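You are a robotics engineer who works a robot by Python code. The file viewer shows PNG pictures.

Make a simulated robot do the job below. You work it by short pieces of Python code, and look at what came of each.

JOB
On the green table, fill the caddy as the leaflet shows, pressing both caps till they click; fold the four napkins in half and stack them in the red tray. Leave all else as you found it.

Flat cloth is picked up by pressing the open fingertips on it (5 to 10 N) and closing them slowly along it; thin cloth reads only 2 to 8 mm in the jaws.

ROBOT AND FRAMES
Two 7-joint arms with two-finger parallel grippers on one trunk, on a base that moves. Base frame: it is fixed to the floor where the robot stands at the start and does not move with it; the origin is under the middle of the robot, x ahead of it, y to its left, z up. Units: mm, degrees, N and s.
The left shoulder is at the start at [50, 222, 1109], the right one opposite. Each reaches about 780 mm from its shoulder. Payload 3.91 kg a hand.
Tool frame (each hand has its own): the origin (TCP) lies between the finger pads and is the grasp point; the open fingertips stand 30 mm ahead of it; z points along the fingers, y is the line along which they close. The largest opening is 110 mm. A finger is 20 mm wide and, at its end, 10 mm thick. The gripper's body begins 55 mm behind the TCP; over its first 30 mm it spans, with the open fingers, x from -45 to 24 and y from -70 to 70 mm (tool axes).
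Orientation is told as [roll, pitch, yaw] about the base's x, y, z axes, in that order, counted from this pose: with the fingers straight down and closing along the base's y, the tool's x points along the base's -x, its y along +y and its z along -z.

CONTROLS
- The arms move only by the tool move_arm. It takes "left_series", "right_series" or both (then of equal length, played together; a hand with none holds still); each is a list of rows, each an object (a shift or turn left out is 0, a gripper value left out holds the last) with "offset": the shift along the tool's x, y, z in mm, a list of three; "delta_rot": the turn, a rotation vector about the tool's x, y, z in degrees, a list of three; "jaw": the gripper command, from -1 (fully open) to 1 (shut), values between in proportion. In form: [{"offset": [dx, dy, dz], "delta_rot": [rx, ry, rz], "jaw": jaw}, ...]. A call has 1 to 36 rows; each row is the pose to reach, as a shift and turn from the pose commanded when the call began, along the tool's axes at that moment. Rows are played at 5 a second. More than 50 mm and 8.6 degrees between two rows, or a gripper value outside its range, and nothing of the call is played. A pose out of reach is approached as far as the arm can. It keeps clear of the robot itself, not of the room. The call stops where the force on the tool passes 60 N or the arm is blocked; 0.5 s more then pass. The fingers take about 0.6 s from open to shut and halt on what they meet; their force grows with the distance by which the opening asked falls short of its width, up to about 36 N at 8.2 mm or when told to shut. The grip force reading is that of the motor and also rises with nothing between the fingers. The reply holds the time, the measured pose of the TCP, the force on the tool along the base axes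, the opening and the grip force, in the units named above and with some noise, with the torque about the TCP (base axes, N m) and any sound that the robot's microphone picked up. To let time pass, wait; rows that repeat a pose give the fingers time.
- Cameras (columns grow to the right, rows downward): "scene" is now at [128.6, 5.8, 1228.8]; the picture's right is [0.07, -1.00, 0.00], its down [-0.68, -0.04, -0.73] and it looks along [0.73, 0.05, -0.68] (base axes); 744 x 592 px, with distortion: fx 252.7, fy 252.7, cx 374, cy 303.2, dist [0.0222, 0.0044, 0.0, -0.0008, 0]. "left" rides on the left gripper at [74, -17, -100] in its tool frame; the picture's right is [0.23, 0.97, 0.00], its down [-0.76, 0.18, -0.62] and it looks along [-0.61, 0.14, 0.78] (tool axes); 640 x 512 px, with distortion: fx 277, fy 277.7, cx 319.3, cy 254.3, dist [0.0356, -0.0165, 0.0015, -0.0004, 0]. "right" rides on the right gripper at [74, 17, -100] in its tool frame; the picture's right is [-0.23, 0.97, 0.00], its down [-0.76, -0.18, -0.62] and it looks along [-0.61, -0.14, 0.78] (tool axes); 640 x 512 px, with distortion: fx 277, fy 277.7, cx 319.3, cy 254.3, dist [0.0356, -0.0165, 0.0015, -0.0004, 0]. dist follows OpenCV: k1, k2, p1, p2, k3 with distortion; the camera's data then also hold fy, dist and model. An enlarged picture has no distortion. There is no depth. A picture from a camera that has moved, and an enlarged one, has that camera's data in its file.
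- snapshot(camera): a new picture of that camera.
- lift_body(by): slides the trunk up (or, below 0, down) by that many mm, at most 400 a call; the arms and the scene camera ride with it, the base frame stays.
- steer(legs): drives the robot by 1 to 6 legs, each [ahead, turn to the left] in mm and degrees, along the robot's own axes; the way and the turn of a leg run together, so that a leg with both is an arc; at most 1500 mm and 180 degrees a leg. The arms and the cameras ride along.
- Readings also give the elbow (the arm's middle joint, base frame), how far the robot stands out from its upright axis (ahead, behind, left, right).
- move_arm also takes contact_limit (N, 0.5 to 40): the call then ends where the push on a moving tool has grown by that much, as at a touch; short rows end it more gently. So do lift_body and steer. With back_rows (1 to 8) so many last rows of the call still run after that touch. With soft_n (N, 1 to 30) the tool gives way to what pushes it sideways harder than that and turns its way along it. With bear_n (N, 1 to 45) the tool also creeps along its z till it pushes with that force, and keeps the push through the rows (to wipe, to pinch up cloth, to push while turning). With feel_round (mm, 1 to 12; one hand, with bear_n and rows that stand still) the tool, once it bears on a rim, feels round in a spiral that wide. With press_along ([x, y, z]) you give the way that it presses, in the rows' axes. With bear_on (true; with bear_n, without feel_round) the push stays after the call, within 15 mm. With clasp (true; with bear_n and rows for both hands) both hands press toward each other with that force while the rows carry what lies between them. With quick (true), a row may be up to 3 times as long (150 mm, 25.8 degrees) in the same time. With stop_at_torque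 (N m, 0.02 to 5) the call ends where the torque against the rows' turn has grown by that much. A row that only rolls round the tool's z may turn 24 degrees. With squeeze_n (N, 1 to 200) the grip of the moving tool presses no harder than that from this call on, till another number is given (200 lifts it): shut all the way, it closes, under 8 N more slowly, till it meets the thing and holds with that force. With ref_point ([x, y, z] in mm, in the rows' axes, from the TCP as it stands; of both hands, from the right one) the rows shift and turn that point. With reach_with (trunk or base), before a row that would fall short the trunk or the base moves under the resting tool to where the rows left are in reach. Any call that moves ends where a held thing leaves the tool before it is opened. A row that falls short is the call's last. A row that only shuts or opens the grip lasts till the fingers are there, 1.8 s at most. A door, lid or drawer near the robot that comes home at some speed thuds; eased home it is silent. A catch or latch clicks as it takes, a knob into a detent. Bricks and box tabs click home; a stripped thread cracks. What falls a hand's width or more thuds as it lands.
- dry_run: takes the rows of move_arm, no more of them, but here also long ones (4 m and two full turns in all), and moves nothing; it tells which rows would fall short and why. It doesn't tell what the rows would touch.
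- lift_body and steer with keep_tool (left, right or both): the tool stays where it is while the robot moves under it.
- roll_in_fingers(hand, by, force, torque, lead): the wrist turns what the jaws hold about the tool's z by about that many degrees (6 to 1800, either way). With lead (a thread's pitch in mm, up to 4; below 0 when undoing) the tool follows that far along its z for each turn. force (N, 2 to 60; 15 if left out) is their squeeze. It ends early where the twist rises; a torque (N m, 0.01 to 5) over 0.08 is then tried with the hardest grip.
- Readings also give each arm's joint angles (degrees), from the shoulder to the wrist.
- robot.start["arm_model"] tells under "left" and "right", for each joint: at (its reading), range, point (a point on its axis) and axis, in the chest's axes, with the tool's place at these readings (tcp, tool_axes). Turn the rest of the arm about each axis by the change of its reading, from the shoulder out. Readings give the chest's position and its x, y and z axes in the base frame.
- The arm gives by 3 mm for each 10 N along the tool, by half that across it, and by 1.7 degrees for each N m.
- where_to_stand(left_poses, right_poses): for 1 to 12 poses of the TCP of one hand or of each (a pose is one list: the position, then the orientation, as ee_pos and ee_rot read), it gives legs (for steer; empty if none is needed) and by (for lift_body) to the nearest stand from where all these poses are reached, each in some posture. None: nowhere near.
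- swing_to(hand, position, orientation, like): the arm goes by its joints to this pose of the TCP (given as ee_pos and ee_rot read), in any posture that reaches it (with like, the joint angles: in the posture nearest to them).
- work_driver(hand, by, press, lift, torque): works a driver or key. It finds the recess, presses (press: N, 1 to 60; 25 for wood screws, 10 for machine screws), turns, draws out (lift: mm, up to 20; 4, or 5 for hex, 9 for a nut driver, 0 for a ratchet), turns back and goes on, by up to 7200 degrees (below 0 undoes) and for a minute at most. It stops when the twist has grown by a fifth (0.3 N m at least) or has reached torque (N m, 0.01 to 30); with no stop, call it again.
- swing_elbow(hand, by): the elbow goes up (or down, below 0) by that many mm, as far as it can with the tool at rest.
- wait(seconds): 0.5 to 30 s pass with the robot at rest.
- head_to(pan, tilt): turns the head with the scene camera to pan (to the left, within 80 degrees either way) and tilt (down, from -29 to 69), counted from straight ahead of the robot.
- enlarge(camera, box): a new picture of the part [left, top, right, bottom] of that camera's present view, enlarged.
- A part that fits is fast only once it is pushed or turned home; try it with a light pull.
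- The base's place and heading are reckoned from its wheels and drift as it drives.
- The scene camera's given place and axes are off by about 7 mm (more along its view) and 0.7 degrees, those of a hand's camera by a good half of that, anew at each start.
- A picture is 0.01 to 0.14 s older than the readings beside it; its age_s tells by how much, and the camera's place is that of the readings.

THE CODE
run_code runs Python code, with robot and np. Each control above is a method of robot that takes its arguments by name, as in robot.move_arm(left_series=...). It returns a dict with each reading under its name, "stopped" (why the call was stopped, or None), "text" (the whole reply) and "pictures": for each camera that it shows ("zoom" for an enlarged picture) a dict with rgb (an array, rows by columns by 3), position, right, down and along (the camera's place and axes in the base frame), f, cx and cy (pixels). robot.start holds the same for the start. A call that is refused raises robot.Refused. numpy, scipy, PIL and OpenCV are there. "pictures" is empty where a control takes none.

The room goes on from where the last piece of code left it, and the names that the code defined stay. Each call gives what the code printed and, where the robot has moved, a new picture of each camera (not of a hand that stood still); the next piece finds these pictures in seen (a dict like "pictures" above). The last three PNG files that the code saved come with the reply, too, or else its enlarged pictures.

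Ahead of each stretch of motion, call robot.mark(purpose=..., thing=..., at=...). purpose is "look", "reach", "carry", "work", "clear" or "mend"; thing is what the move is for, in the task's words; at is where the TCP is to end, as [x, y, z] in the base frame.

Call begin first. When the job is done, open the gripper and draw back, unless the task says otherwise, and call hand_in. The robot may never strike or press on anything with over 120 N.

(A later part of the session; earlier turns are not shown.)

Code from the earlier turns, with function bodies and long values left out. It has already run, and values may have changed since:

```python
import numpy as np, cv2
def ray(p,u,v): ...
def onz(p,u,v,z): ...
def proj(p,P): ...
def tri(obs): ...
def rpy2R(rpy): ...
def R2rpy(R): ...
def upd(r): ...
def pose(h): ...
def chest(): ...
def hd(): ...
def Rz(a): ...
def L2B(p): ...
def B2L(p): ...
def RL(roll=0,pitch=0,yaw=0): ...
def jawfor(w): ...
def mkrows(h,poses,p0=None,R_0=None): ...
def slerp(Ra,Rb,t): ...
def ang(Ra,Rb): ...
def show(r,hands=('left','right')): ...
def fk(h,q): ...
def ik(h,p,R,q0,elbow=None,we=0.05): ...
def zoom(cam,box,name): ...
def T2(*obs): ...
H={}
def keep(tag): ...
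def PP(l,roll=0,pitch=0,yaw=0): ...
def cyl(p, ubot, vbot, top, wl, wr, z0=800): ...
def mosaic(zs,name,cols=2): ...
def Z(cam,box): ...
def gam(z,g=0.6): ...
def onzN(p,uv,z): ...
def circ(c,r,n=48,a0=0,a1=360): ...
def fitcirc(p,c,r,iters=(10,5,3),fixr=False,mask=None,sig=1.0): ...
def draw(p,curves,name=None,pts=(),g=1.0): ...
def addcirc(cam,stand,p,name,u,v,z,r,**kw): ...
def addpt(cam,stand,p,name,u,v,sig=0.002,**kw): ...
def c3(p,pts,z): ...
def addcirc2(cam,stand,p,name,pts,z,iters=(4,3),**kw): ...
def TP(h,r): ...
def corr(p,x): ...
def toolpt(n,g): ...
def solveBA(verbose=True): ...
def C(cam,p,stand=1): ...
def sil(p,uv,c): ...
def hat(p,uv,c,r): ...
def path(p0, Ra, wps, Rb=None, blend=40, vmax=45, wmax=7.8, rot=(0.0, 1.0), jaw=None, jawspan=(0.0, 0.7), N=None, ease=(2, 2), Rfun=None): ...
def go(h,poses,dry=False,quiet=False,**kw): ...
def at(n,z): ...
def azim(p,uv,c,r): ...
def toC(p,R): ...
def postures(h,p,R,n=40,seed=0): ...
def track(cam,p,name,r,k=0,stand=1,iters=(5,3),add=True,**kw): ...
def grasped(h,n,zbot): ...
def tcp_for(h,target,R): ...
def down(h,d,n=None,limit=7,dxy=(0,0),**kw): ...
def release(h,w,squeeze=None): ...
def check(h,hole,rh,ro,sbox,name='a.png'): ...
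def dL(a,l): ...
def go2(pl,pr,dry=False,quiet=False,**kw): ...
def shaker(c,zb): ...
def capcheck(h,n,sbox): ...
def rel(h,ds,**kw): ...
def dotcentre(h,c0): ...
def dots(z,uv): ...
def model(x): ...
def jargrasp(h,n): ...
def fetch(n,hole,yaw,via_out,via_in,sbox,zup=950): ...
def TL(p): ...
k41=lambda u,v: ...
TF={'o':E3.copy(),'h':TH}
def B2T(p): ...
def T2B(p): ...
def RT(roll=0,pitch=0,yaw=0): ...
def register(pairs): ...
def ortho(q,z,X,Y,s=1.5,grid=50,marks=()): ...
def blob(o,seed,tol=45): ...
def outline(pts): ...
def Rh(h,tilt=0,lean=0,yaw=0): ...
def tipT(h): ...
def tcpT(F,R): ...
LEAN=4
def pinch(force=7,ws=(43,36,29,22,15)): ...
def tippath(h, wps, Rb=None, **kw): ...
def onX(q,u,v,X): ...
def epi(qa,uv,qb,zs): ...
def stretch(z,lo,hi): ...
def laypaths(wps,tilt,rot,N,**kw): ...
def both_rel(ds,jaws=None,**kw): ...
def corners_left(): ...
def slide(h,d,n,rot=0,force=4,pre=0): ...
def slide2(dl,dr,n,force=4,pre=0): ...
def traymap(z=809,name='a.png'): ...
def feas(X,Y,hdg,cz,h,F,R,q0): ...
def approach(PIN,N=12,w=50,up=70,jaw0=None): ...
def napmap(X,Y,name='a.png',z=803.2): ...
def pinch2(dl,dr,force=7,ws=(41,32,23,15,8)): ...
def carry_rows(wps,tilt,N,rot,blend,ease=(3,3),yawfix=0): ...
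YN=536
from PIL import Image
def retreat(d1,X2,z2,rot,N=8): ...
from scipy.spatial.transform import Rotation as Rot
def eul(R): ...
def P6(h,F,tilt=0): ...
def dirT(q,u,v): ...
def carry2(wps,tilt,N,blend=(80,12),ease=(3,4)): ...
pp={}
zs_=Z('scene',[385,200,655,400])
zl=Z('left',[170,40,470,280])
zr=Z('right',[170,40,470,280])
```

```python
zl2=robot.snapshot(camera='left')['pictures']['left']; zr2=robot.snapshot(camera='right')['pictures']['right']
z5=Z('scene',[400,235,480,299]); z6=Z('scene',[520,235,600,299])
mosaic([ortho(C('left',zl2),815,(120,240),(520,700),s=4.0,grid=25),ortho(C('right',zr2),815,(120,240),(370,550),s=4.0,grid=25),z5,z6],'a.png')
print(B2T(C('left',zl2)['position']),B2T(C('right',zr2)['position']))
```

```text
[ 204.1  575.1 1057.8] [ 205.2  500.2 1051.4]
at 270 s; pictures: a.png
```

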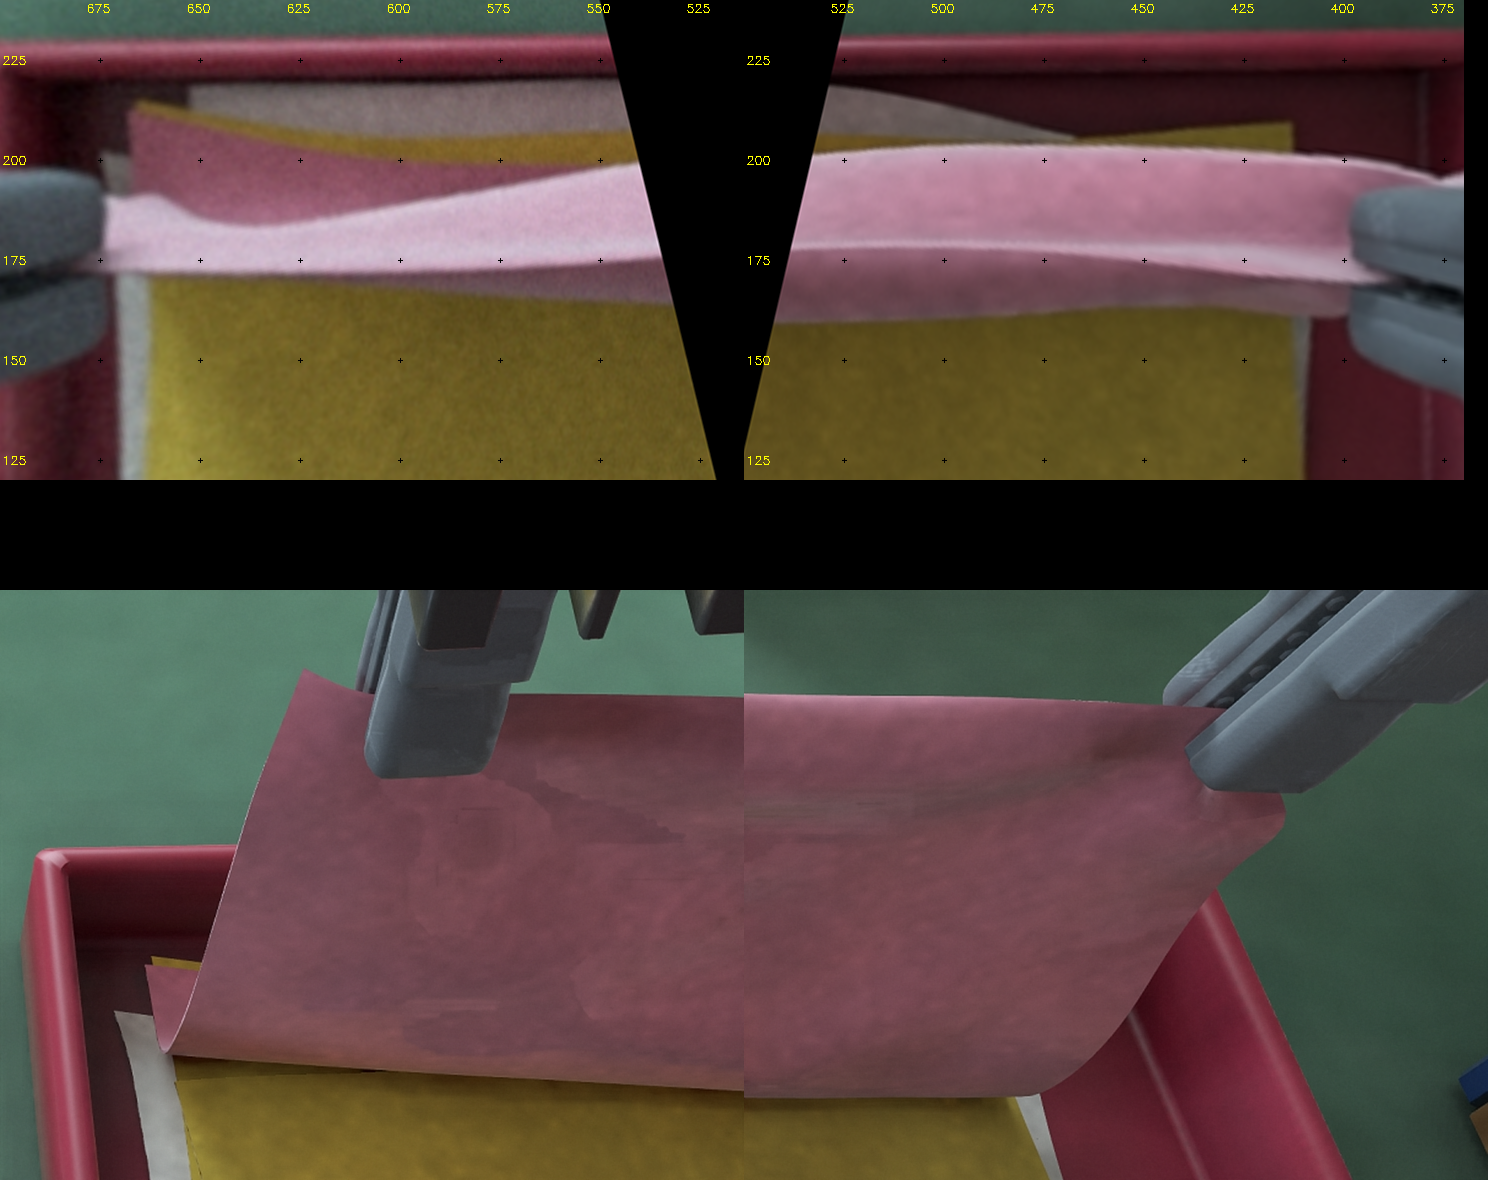

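```python
W={'left':[(196,919),(192,911),(174,899),(138,866),(97,831)],'right':[(190,910),(187,902),(170,891),(136,860),(97,829)]}
pp={}
for h in ('left','right'):
    Y=tipT(h)[1]; w=W[h]
    pts=[w[0],w[1],((w[1][0]+w[2][0])/2,(w[1][1]+w[2][1])/2),w[2],((w[2][0]+w[3][0])/2,(w[2][1]+w[3][1])/2),w[3]]
    a,b=np.array(w[3],float),np.array(w[4],float); pts+=[a+(b-a)*k for k in (.42,.74,.92,1.)]
    tl_=[0,0,0,-1,-4,-8,-11,-14,-15,-15]
    pp[h]=[(tcpT(np.array([p[0],Y,p[1]],float),Rh(h,t,LEAN)),Rh(h,t,LEAN),None) for p,t in zip(pts,tl_)]
assert 'every' in go2(pp['left'],pp['right'],dry=True)
robot.mark(purpose='mend',thing='pink napkin: lay the fold evenly',at=[float(v) for v in pp['right'][-1][0]])
r=go2(pp['left'],pp['right']); print(tipT('left'),tipT('right'))
zs_=Z('scene',[385,240,655,440]); zl=Z('left',[120,0,520,320]); zr=Z('right',[120,0,520,320])
mosaic([ortho(C('left',zl),815,(20,240),(530,710),s=3.0,grid=25),ortho(C('right',zr),815,(20,240),(360,540),s=3.0,grid=25),zs_],'a.png')
```

```text
10 rows: every row is in reach
t 272.2 stopped: None
left pos [949.5 250.9 860.1] rot [-15.    3.8 -86.9] F [-0.1  0.4 -1.2] T [-0.02, 0.09, -0.08] w 1.9 gf 20.6 q [78.2, -7.9, -104.8, 104.0, -120.0, 83.5, 27.2] elb [913.0, -29.0, 1097.0]
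right pos [934.2 464.4 857.7] rot [15.   4.1 95.2] F [-0.3 -0.9  1.3] T [0.02, -0.11, -0.15] w 2.1 gf 21.7 q [45.9, 94.9, -78.9, 136.4, -122.6, 52.2, -39.4] elb [1162.0, 668.0, 1168.0]
>> left joints allow a turn about the tool's z of: [210.0, -180.0]
>> right joints allow a turn about the tool's z of: [210.0, -130.0]
chest [1239.1, 151.3, 1161.3] hd -176.9
local [ 283.7 -115.3  860.1] [ 287.3 -329.3  857.7]
[ 96.  641.3 831.2] [ 96.4 431.5 828.8]
at 272 s; pictures: scene, right, left, a.png
```

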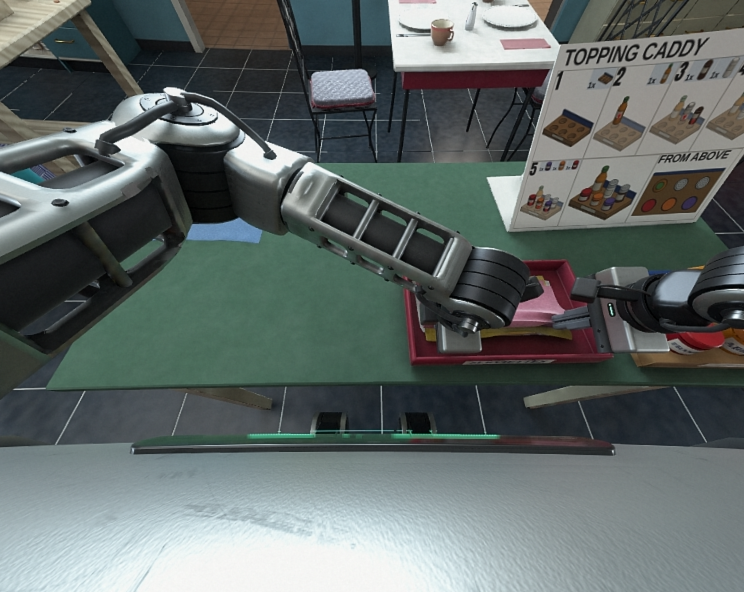

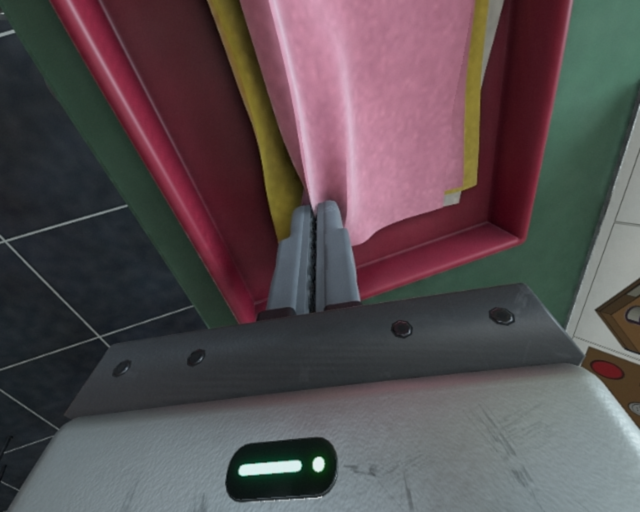

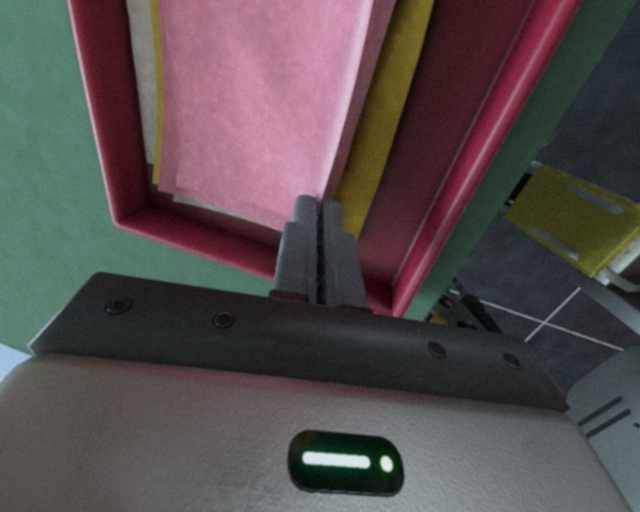

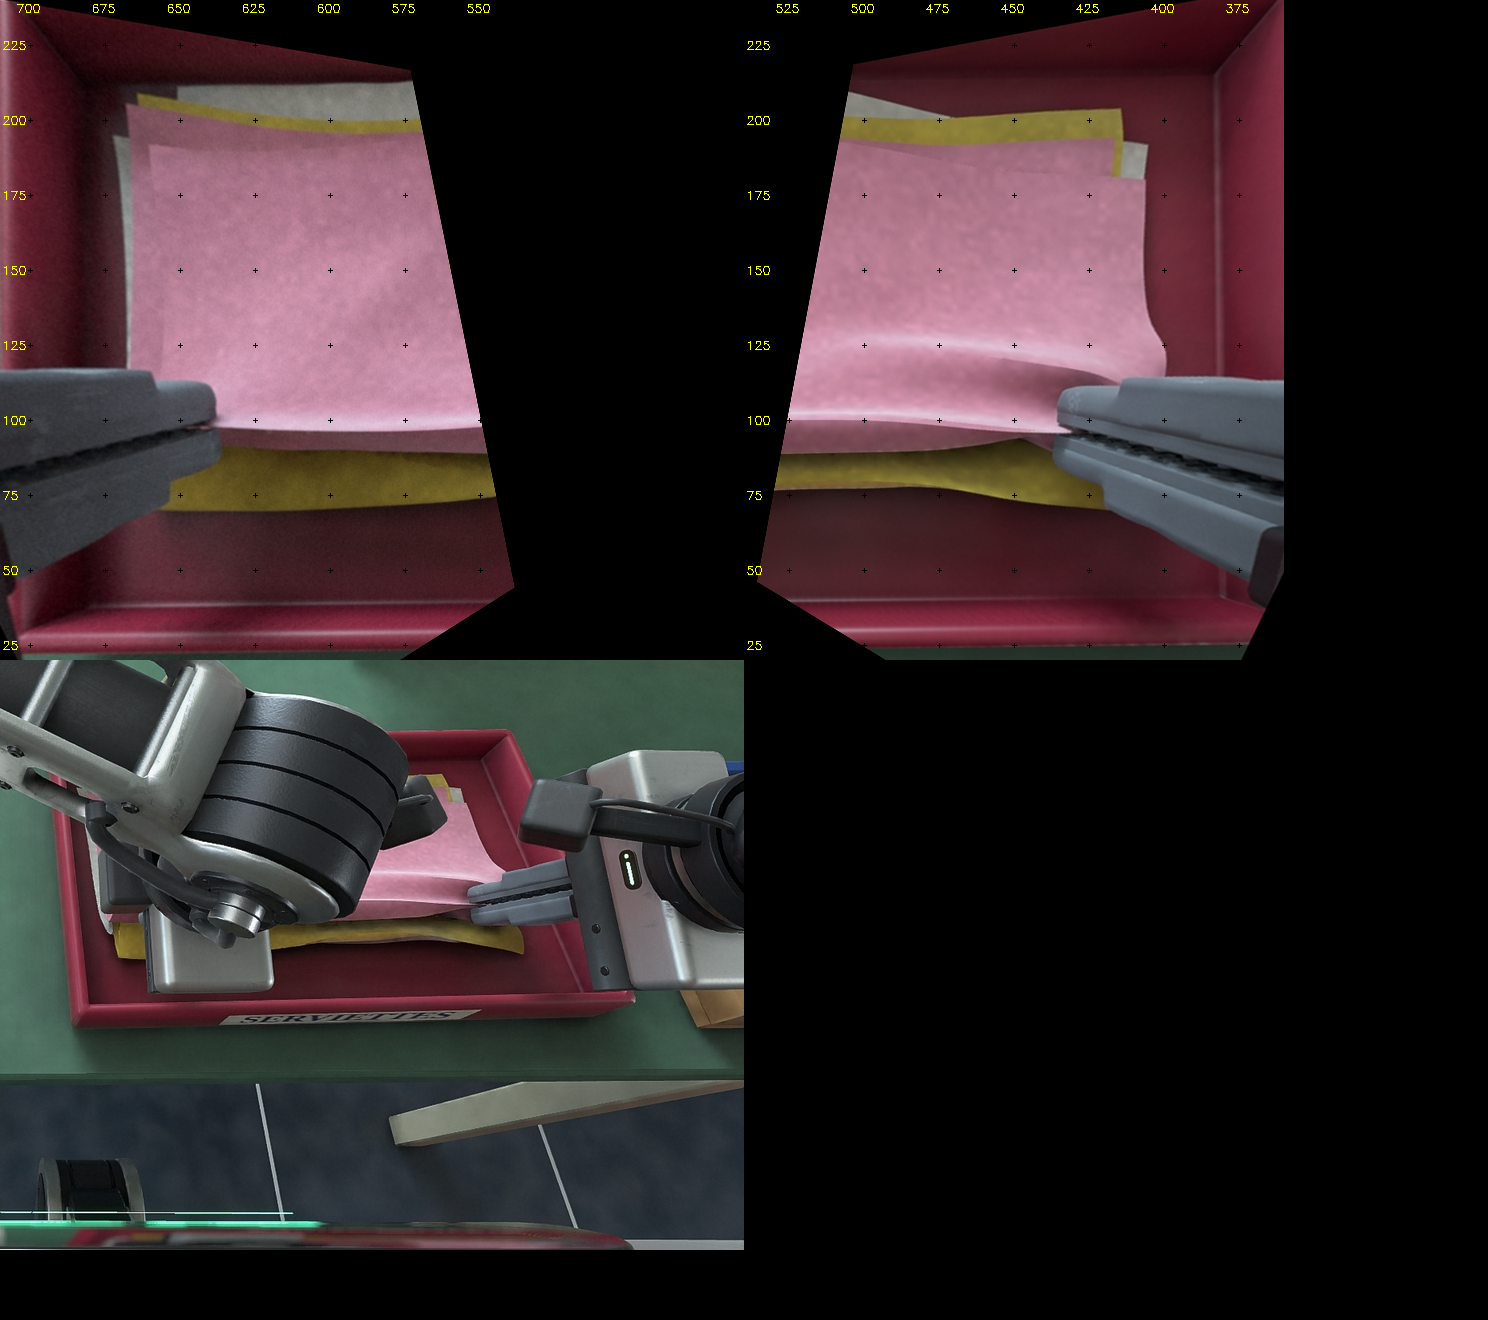

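```python
pp={}
for h,Ye in (('left',868),('right',654)):
    F=tipT(h); p,R=pose(h)
    first=[(p+[0,0,0.5],R,jawfor(20)),(p+[0,0,2.],R,jawfor(20))]
    ps=tippath(h,[F+[-8,0,45],[150,F[1]+50,915],[200,Ye,935]],Rh(h,0,LEAN),rot=(0.,.5),N=12,blend=(25,60),ease=(3,3),jaw=(jawfor(20),jawfor(50)),jawspan=(.35,.7))
    pp[h]=first+ps
print([tuple(np.round(B2T(p+R@[0,0,30])).astype(int).tolist()) for p,R,j in pp['right']])
assert 'every' in go2(pp['left'],pp['right'],dry=True)
robot.mark(purpose='clear',thing='pink napkin',at=[float(v) for v in pp['right'][-1][0]])
r=go2(pp['left'],pp['right']); print(tipT('left'),tipT('right'))
zs_=Z('scene',[385,240,655,440]); zl2=robot.snapshot(camera='left')['pictures']['left']; zr2=robot.snapshot(camera='right')['pictures']['right']
Image.fromarray(zs_['rgb']).save('a.png')
```

```text
[(96, 431, 829), (96, 431, 831), (95, 431, 837), (92, 432, 854), (97, 438, 877), (120, 457, 895), (140, 480, 908), (156, 509, 917), (167, 540, 922), (176, 573, 926), (186, 605, 929), (193, 630, 932), (198, 646, 934), (200, 654, 935)]
14 rows: every row is in reach
t 275.6 stopped: None
left pos [852.9  16.7 965.4] rot [  0.2   3.8 -85.9] F [-0.6 -0.3 -0.8] T [0.17, -0.02, -0.05] w 50.6 gf 0.2 q [85.5, 39.4, -85.8, 113.0, -91.4, 89.0, -15.6] elb [969.0, -260.0, 1143.0]
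right pos [837.6 234.5 964.8] rot [-0.3  3.8 93.8] F [-0.2  0.1  1.4] T [-0.02, 0.18, -0.31] w 50.0 gf 0.0 q [71.8, 35.3, -69.7, 111.5, -99.1, 100.6, -18.0] elb [925.0, 513.0, 1088.0]
>> left joints allow a turn about the tool's z of: [150.0, -180.0]
>> right joints allow a turn about the tool's z of: [190.0, -150.0]
chest [1239.0, 151.1, 1160.4] hd -176.9
local [392.9 113.1 965.4] [ 396.2 -105.2  964.8]
[200.8 868.2 935.5] [200.9 653.9 934.9]
at 276 s; pictures: scene, right, left, a.png
```

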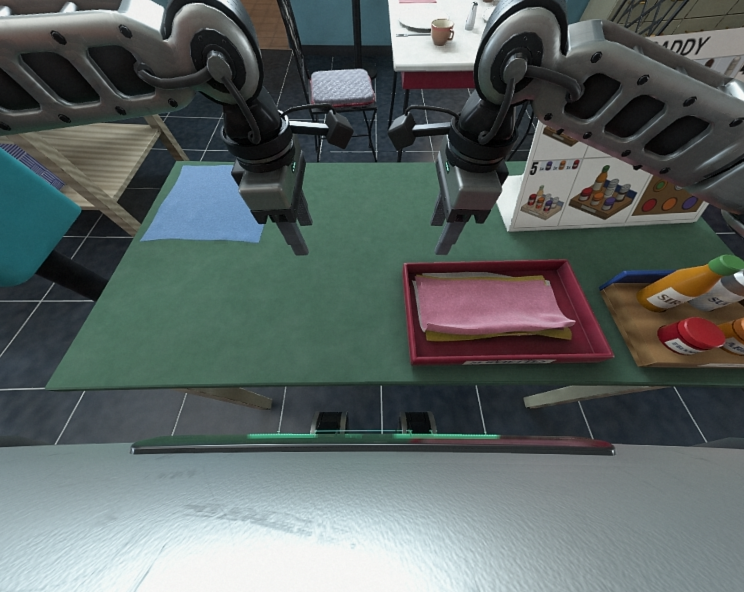

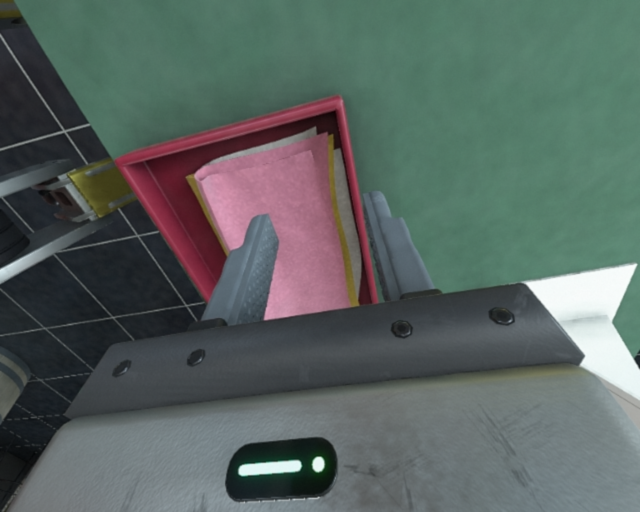

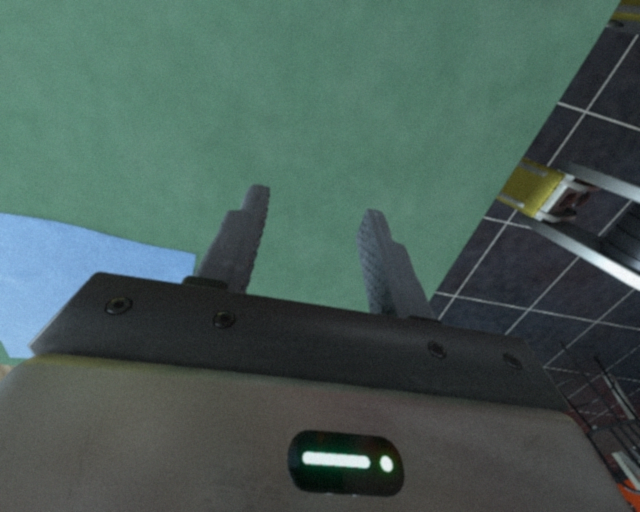

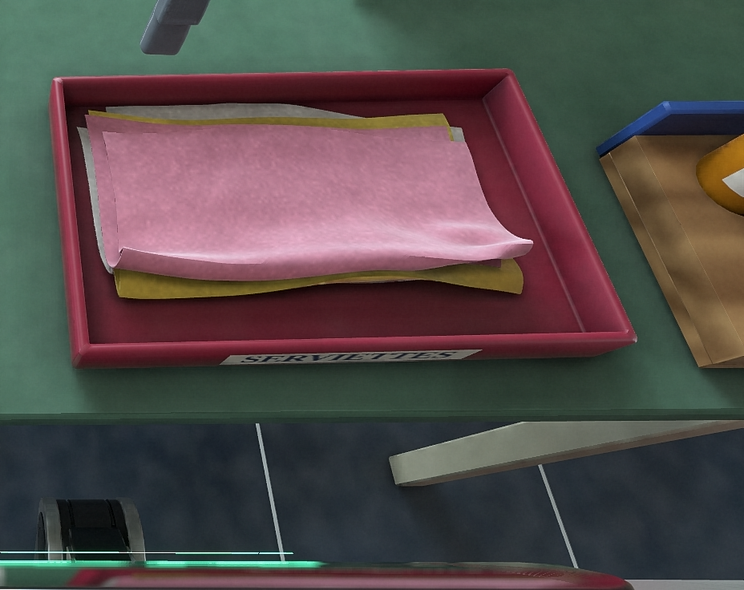

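```python
keep('t276')
za=Z('left',[440,0,640,320]); zb2=Z('right',[0,0,200,320]); zc=Z('scene',[280,370,480,460])
mosaic([gam(za,0.6) if False else za,zb2,zc,H['t256']['right'],H['t244']['left']],'a.png')
```

```text
at 276 s; pictures: a.png
```

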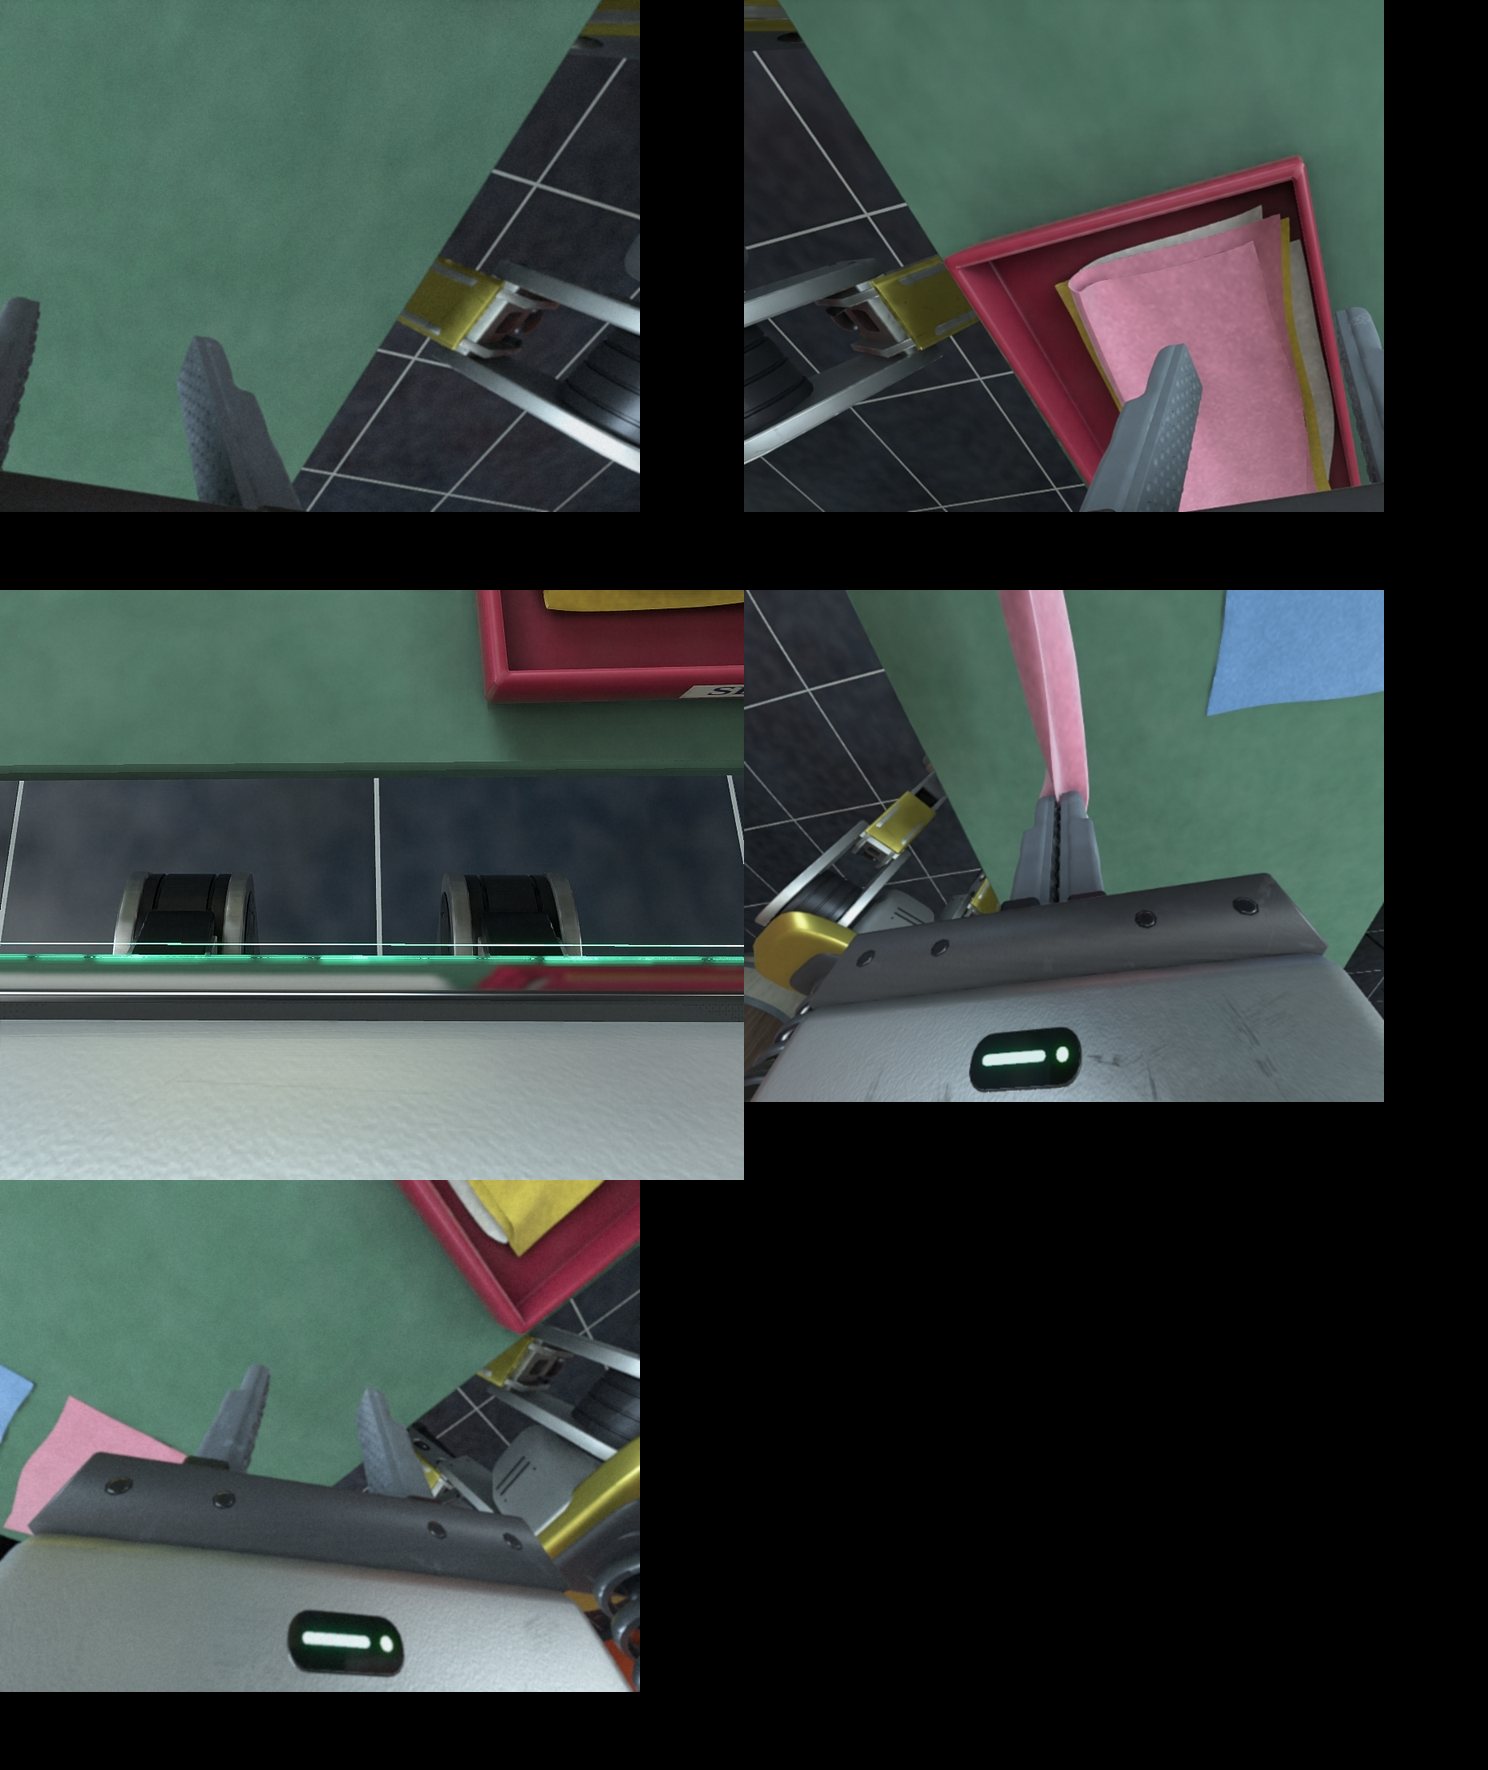

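```python
def locray(tag,cam,u,v,pic=None):
    rr=H[tag]['r']; c=np.array(rr['chest position'],float); A=np.array(rr['chest axes']); h_=np.degrees(np.arctan2(A[0][1],A[0][0]))
    q=pic if pic is not None else H[tag][cam]; o,d=ray(q,u,v); return Rz(-h_)@(o-[c[0],c[1],0]),Rz(-h_)@d
def tril(rs):
    A=np.zeros((3,3));b=np.zeros(3)
    for o,d in rs: M=np.eye(3)-np.outer(d,d);A+=M;b+=M@o
    P=np.linalg.solve(A,b); return np.round(P),[round(float(np.linalg.norm(np.cross(P-o,d))),1) for o,d in rs]
print('plate outer',tril([locray('t276','left',535,218),locray('t256','right',122,242)]))
print('plate inner',tril([locray('t276','left',562,173),locray('t256','right',146,263),locray('t244','left',531,158)]))
print('plate outer',tril([locray('t276','left',535,218),locray('t244','left',508,203)]))
for nm,a in (('low outer',('t256','right',162,201)),('low inner',('t256','right',190,223)),('foot',('t256','right',186,172)),('knee sc',('t276','scene',329,412)),('knee sc out',('t276','scene',311,425)),('knee sc in',('t276','scene',348,425)),('motor',('t256','right',75,310))):
    o,d=locray(*a); print(nm,[np.round(o+d*(z-o[2])/d[2]).astype(int).tolist() for z in (0,100,200,300,400,500,600,700)])
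im=H['t256']['right']['rgb'][140:420,0:280]; im=cv2.resize(im,None,fx=3,fy=3,interpolation=cv2.INTER_CUBIC); im=(255*(im/255.)**.6).astype(np.uint8); Image.fromarray(im).save('a.png')
print(robot.start['text'][:1500])
```

```text
plate outer (array([ 83., 145., 740.]), [0.6, 0.6])
plate inner (array([-237.,   29.,  405.]), [94.7, 64.2, 149.2])
plate outer (array([194., -12., 864.]), [119.9, 119.9])
low outer [[-378, 187, 0], [-300, 182, 100], [-223, 176, 200], [-146, 170, 300], [-68, 164, 400], [9, 158, 500], [87, 152, 600], [164, 146, 700]]
low inner [[-377, 46, 0], [-300, 53, 100], [-222, 60, 200], [-145, 67, 300], [-67, 73, 400], [10, 80, 500], [87, 87, 600], [165, 93, 700]]
foot [[-188, 195, 0], [-128, 188, 100], [-67, 182, 200], [-7, 175, 300], [54, 169, 400], [114, 162, 500], [175, 155, 600], [235, 149, 700]]
knee sc [[215, 205, 0], [206, 188, 100], [198, 172, 200], [189, 156, 300], [181, 139, 400], [172, 123, 500], [164, 107, 600], [155, 90, 700]]
knee sc out [[162, 280, 0], [158, 257, 100], [154, 235, 200], [149, 213, 300], [145, 191, 400], [141, 168, 500], [136, 146, 600], [132, 124, 700]]
knee sc in [[162, 115, 0], [157, 106, 100], [153, 97, 200], [149, 88, 300], [145, 79, 400], [140, 69, 500], [136, 60, 600], [132, 51, 700]]
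motor [[-1361, 133, 0], [-1196, 132, 100], [-1030, 131, 200], [-865, 130, 300], [-699, 129, 400], [-534, 128, 500], [-368, 127, 600], [-202, 126, 700]]
time: 0.0
left_ee_pos: [301.7, 267.8, 990.6]
left_ee_rot: [-0.1, 0.0, 0.0]
left_contact_force: [0.0, 0.0, 0.0]
left_wrist_torque: [0.0, 0.0, 0.0]
left_grip_width: 110.0
left_gripper_force: 0.0
left_joint angles: [-17.5, 120.1, 24.9, 134.0, -65.6, 73.7, -128.4]
left_elbow: [114.0, 475.0, 1253.0]
right_ee_pos: [341.5, -1.8, 1012.8]
right_ee_rot: [0.1, -0.1, -0.1]
right_contact_force: [0.0, 0.0, 0.0]
right_wrist_torque: [0.0, 0.0, 0.0]
right_grip_width: 110.0
right_gripper_force: 0.0
right_joint angles: [98.5, 16.3, -80.4, 108.0, -78.6, 98.6, -86.7]
right_elbow: [338.0, -287.0, 1155.0]
trunk travel left (down, up): [-351.0, 131.0]
robot x, y, heading: [-2.7, 1.3, -0.1]
stands out: [400.0, 290.0, 550.0, 340.0]
chest position: [0.0, -0.0, 1109.0]
chest axes: [[1.0, 0.0, 0.0], [0.0, 1.0, 0.0], [0.0, 0.0, 1.0]]
head pan, tilt: [3.7, 43.0]
at 276 s; pictures: a.png
```

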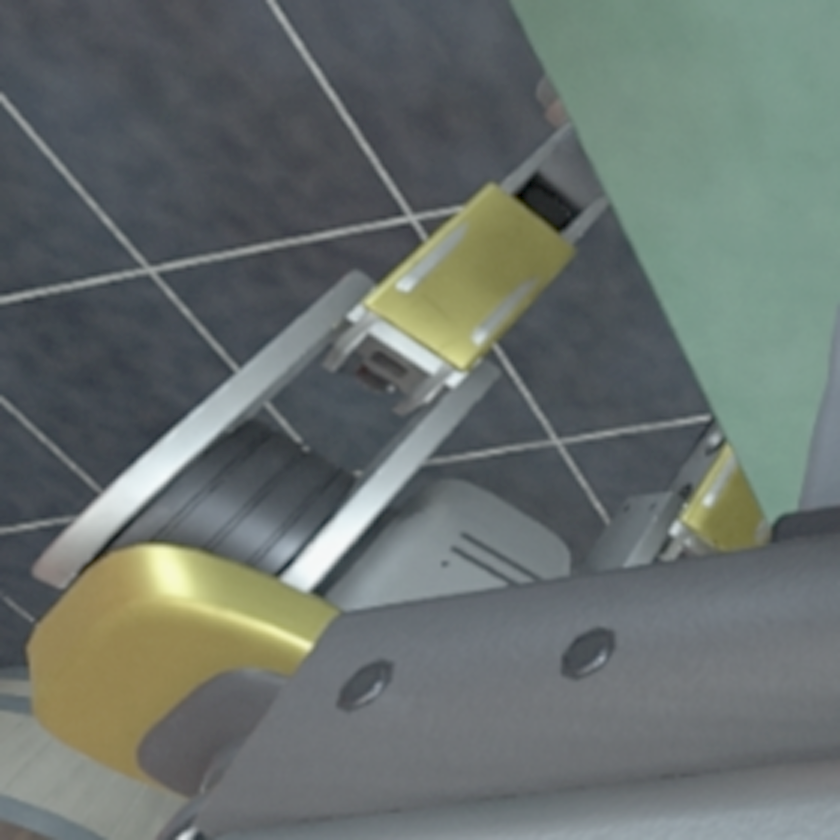

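```python
zl_=Z('scene',[180,370,290,458]); zbl=Z('scene',[130,145,290,272])
o=ortho(C('scene',zbl),803.2,(290,600),(980,1300),s=2.2,grid=25)
im=o['raw'].astype(int); m=(im[...,2]-im[...,1]>15)
for Y in (1020,1028,1036,1100,1137,1170,1234,1242,1250):
    j=np.argmin(abs(o['ys']-Y)); xs=o['xs'][m[:,j]]; print(Y,xs.min().round(1),xs.max().round(1),((xs.min()+xs.max())/2).round(1))
for X in (420,440,460):
    i=np.argmin(abs(o['xs']-X)); ys=o['ys'][m[i]]; print('X',X,ys.min().round(1),ys.max().round(1))
s0=robot.start['pictures']['scene']
fl=ortho(s0,0,(-1800,600),(-400,2400),s=.28,grid=200)
mosaic([zl_,o,s0,fl],'a.png')
```

```text
1020 307.7 363.6 335.7
1028 308.2 367.7 338.0
1036 310.0 379.5 344.8
1100 316.4 493.2 404.8
1137 315.5 577.3 446.4
1170 317.3 575.9 446.6
1234 316.8 571.8 444.3
1242 315.9 572.7 444.3
1250 314.5 573.2 443.9
X 420 1061.4 1266.8
X 440 1074.1 1265.0
X 460 1087.3 1262.3
at 276 s; pictures: a.png
```

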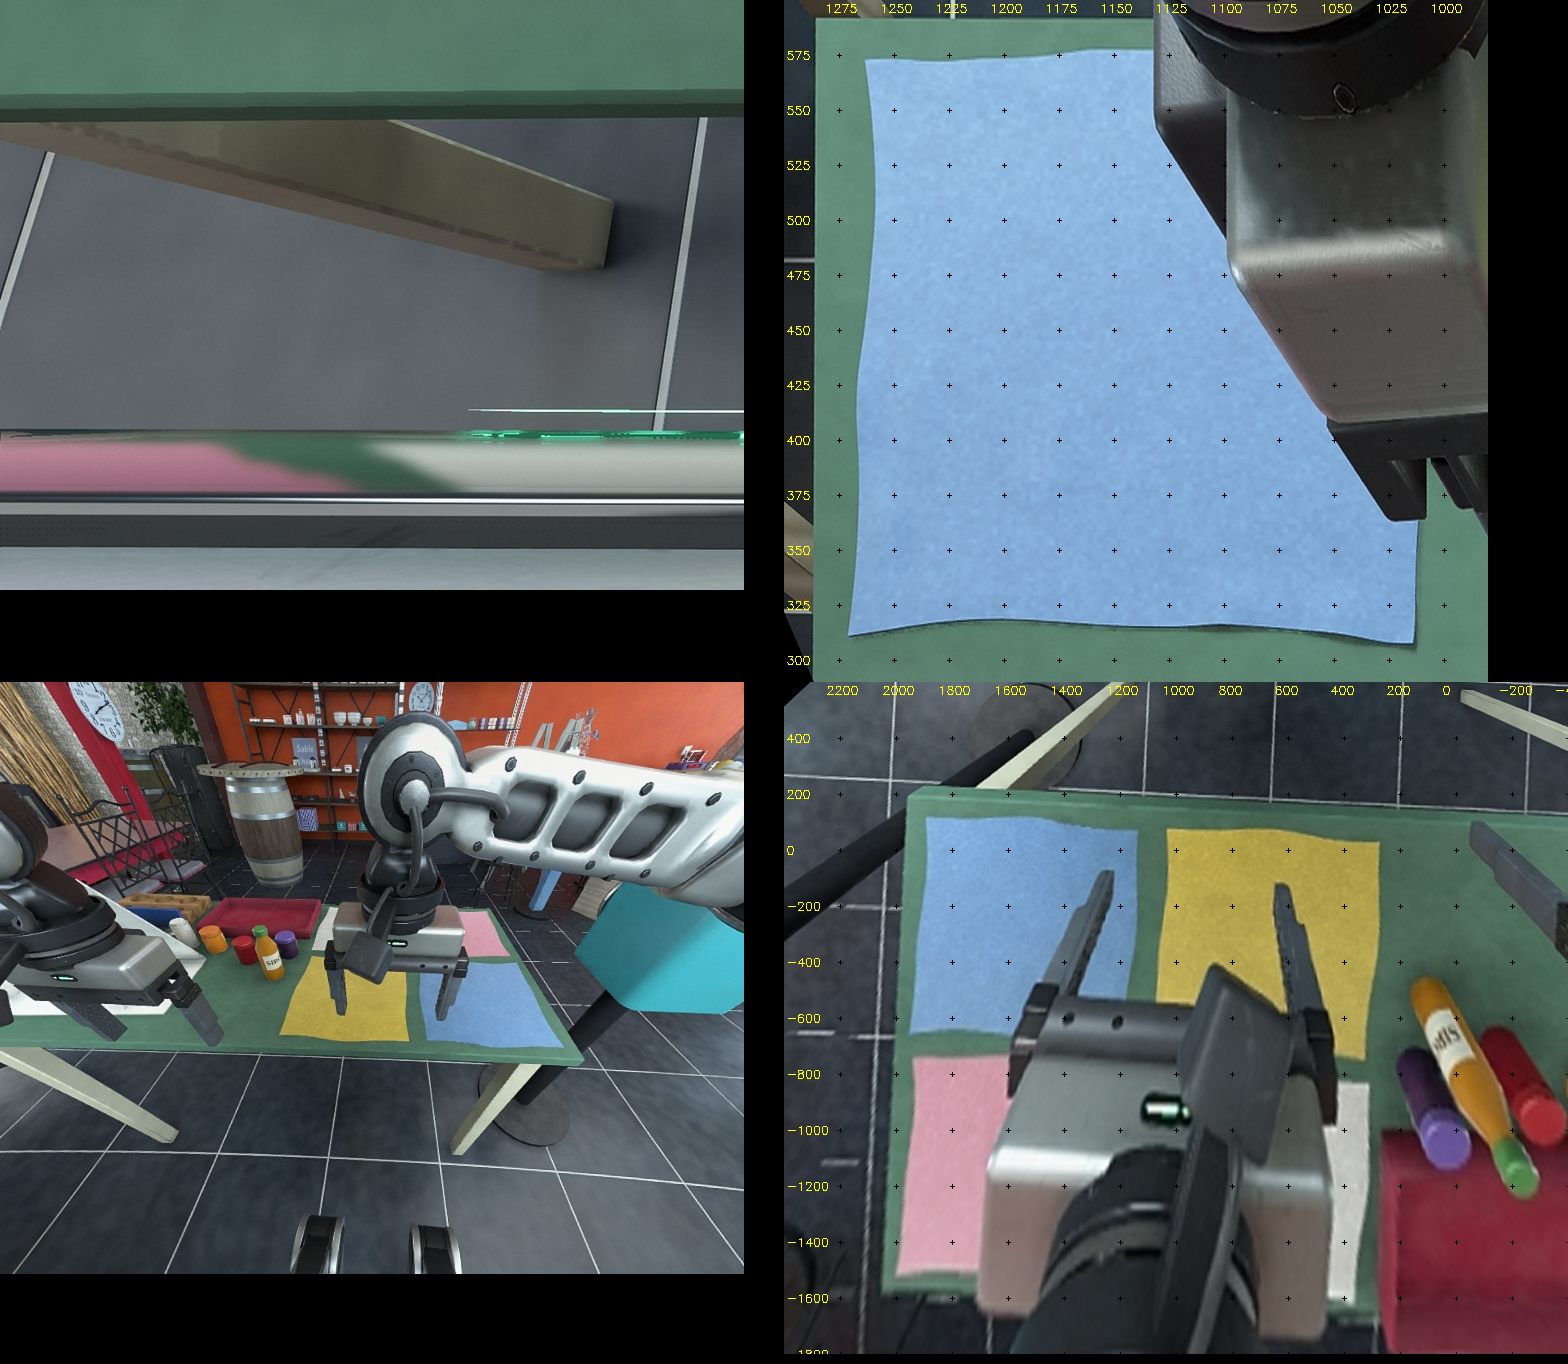

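```python
q=C('scene',zl_)
for uv in ((603,268),(612,203),(540,270)): print(uv,B2T(onz(q,*uv,0)))
for uv in ((0,143),(40,125),(390,121)):
    c,d=dirT(q,*uv); print(uv,[np.round(c+d*(z-c[2])/d[2]).astype(int).tolist() for z in (200,300,400,500,600)])
q0={'left':[75,7,-85,40,-95,77,-76],'right':[72,-4,-73,40,-110,79,-61]}
for Xp in (456,432):
  for X,Y,hdg,cz in ((-145,1020,4,1161),(-145,1020,6,1161),(-145,1030,4,1161),(-150,1030,4,1130),(-135,1020,5,1161),(-145,1055,3,1200),(-145,1100,2,1200),(-145,1137,0,1220),(-135,1100,2,1230)):
    out=[]
    for h,F in (('left',[Xp,1239,802]),('right',[Xp-6,1027,802])):
        q_,e=feas(X,Y,hdg,cz,h,np.array(F,float),Rh(h,0,LEAN),q0[h]); out.append((int(q_[3]),round(float(e),1)))
    kn=np.array([X,Y,0])+Rz(hdg)@[175,160,0]
    print(Xp,(X,Y,hdg,cz),out,'knee',np.round(kn[:2]))
```

```text
(603, 268) [  35.4 1224.4    0. ]
(612, 203) [  76.7 1225.5    0. ]
(540, 270) [  34.6 1266.6    0. ]
(0, 143) [[89, 1514, 200], [73, 1442, 300], [56, 1370, 400], [40, 1298, 500], [24, 1226, 600]]
(40, 125) [[99, 1494, 200], [82, 1424, 300], [64, 1354, 400], [47, 1284, 500], [30, 1214, 600]]
(390, 121) [[99, 1289, 200], [81, 1239, 300], [64, 1188, 400], [47, 1138, 500], [30, 1087, 600]]
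456 (-145, 1020, 4, 1161) [(20, 0.0), (12, 0.1)] knee [  18. 1192.]
456 (-145, 1020, 6, 1161) [(7, 3.1), (26, 0.0)] knee [  12. 1197.]
456 (-145, 1030, 4, 1161) [(20, 0.0), (21, 0.0)] knee [  18. 1202.]
456 (-150, 1030, 4, 1130) [(23, 0.0), (24, 0.0)] knee [  13. 1202.]
456 (-135, 1020, 5, 1161) [(28, 0.0), (32, 0.0)] knee [  25. 1195.]
456 (-145, 1055, 3, 1200) [(7, 2.8), (7, 1.8)] knee [  21. 1224.]
456 (-145, 1100, 2, 1200) [(7, 2.7), (23, 0.0)] knee [  24. 1266.]
456 (-145, 1137, 0, 1220) [(7, 5.9), (8, 0.9)] knee [  30. 1297.]
456 (-135, 1100, 2, 1230) [(7, 3.1), (22, 0.0)] knee [  34. 1266.]
432 (-145, 1020, 4, 1161) [(42, 0.0), (39, 0.0)] knee [  18. 1192.]
432 (-145, 1020, 6, 1161) [(37, 0.0), (44, 0.0)] knee [  12. 1197.]
432 (-145, 1030, 4, 1161) [(42, 0.0), (41, 0.0)] knee [  18. 1202.]
432 (-150, 1030, 4, 1130) [(43, 0.0), (43, 0.0)] knee [  13. 1202.]
432 (-135, 1020, 5, 1161) [(46, 0.0), (47, 0.0)] knee [  25. 1195.]
432 (-145, 1055, 3, 1200) [(37, 0.0), (37, 0.0)] knee [  21. 1224.]
432 (-145, 1100, 2, 1200) [(37, 0.0), (43, 0.0)] knee [  24. 1266.]
432 (-145, 1137, 0, 1220) [(33, 0.0), (38, 0.0)] knee [  30. 1297.]
432 (-135, 1100, 2, 1230) [(36, 0.0), (42, 0.0)] knee [  34. 1266.]
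at 276 s; pictures: none, as the robot has not moved
```

```python
os_=[]
for tag,cam in (('t256','left'),('t256','right'),('t276','left'),('t276','right'),('t244','left'),('t244','scene')):
    o=ortho(H[tag][cam],0,(-1300,300),(0,1900),s=.27,grid=200); o['rgb']=(255*(o['rgb']/255.)**.6).astype(np.uint8); os_.append(o['rgb'])
Image.fromarray(np.vstack([np.hstack(os_[:3]),np.hstack(os_[3:])])).save('a.png')
```

```text
at 276 s; pictures: a.png
```

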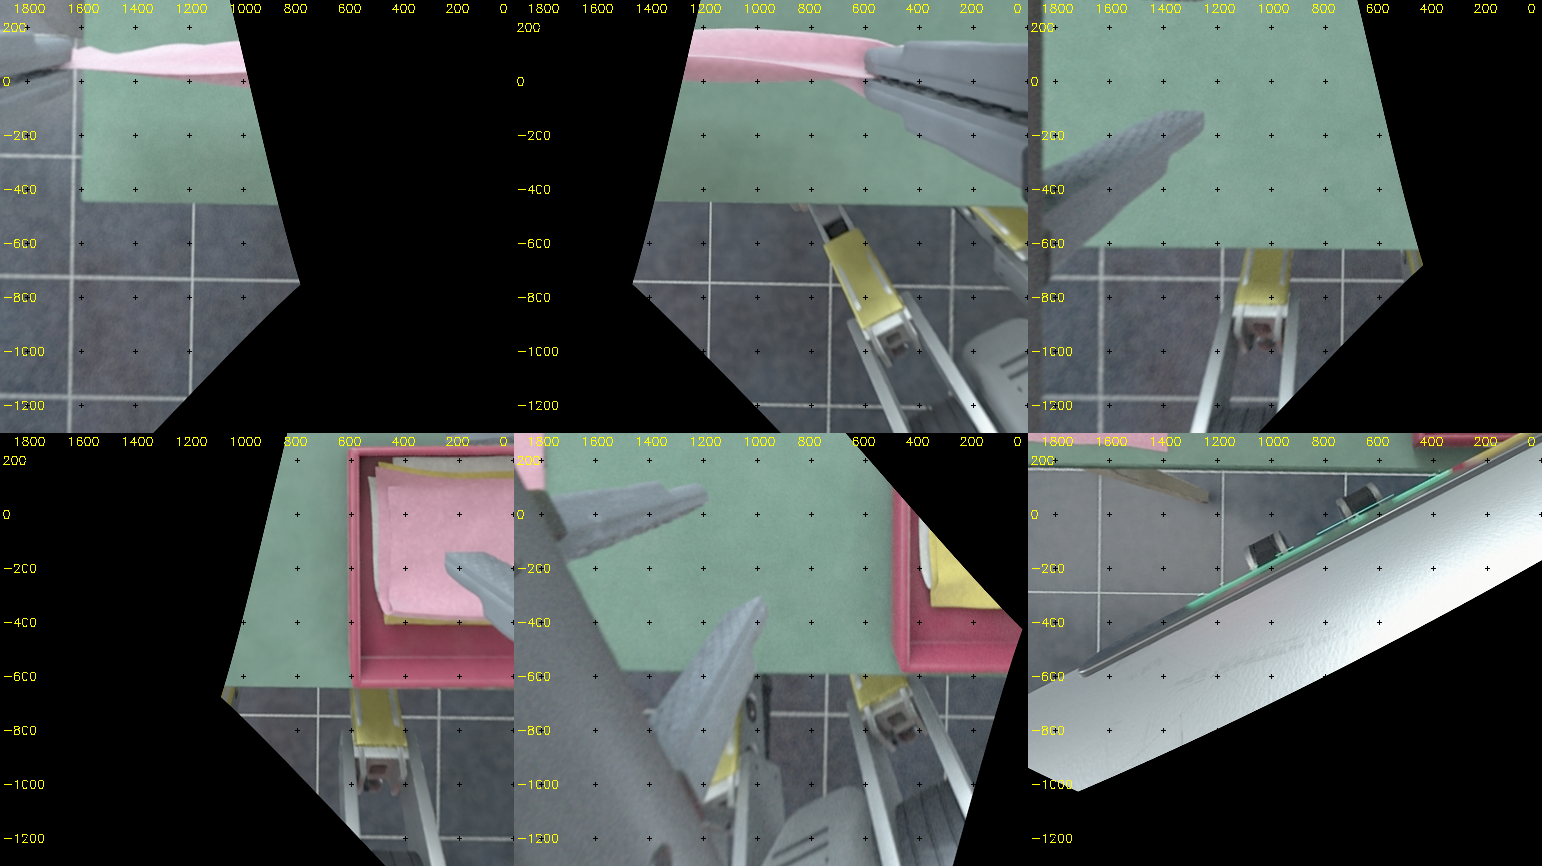

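```python
def simlegs(X,Y,h,legs):
    for a,t in legs:
        if abs(t)<1e-6: c=a
        else: c=a*np.sin(np.radians(t)/2)/(np.radians(t)/2)
        X+=c*np.cos(np.radians(h+t/2)); Y+=c*np.sin(np.radians(h+t/2)); h+=t; print(round(X),round(Y),round(h,1))
    return X,Y,h
def stand(): 
    c=B2T(chest()[0]); return float(c[0]),float(c[1]),float((hd()-TF['h']+180)%360-180)
legs=[[-190,-55],[-185,0],[0,60.3]]
X,Y,h_=simlegs(*stand(),legs); simlegs(X,Y,h_,[[305,0]])
robot.mark(purpose='reach',thing='blue napkin',at=[float(v) for v in tcpT(np.array([427,1027,802.]),Rh('right',0,LEAN))])
r=upd(robot.steer(legs=legs)); show(r); print(r['text'][:160]); print(stand()); keep('tS')
s=robot.snapshot(camera='scene')['pictures']['scene']
o=ortho(C('scene',s),803,(-20,620),(330,1330),s=1.2,grid=50); Image.fromarray(o['rgb']).save('a.png')
```

```text
-354 850 -55.9
-458 1003 -55.9
-458 1003 4.4
-154 1027 4.4
t 282.4 stopped: None
left pos [1142.4 -240.6  965.3] rot [ -0.1   3.7 -80.7] F [ 0.  -1.2 -1.7] T [0.26, 0.01, -0.08] w 50.6 gf 0.0 q [85.5, 39.4, -85.8, 113.2, -91.7, 89.0, -15.5] elb [1283.0, -506.0, 1143.0]
right pos [1106.4  -24.9  965.1] rot [ 0.1  3.9 99.1] F [-0.4 -1.   1. ] T [0.18, 0.03, -0.26] w 50.0 gf 0.1 q [71.8, 35.5, -69.6, 111.8, -99.3, 100.4, -18.1] elb [1169.0, 261.0, 1088.0]
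chest [1514.2, -71.4, 1160.4] hd -171.5
time: 282.4
left_ee_pos: [1142.4, -240.6, 965.3]
left_ee_rot: [-0.1, 3.7, -80.7]
left_contact_force: [0.0, -1.2, -1.7]
left_wrist_torque: [0.26, 0.01, -0.08]
le
(-452.6189757225634, 1004.1257416873259, 4.467372204382826)
at 282 s; pictures: scene, right, left, a.png
```

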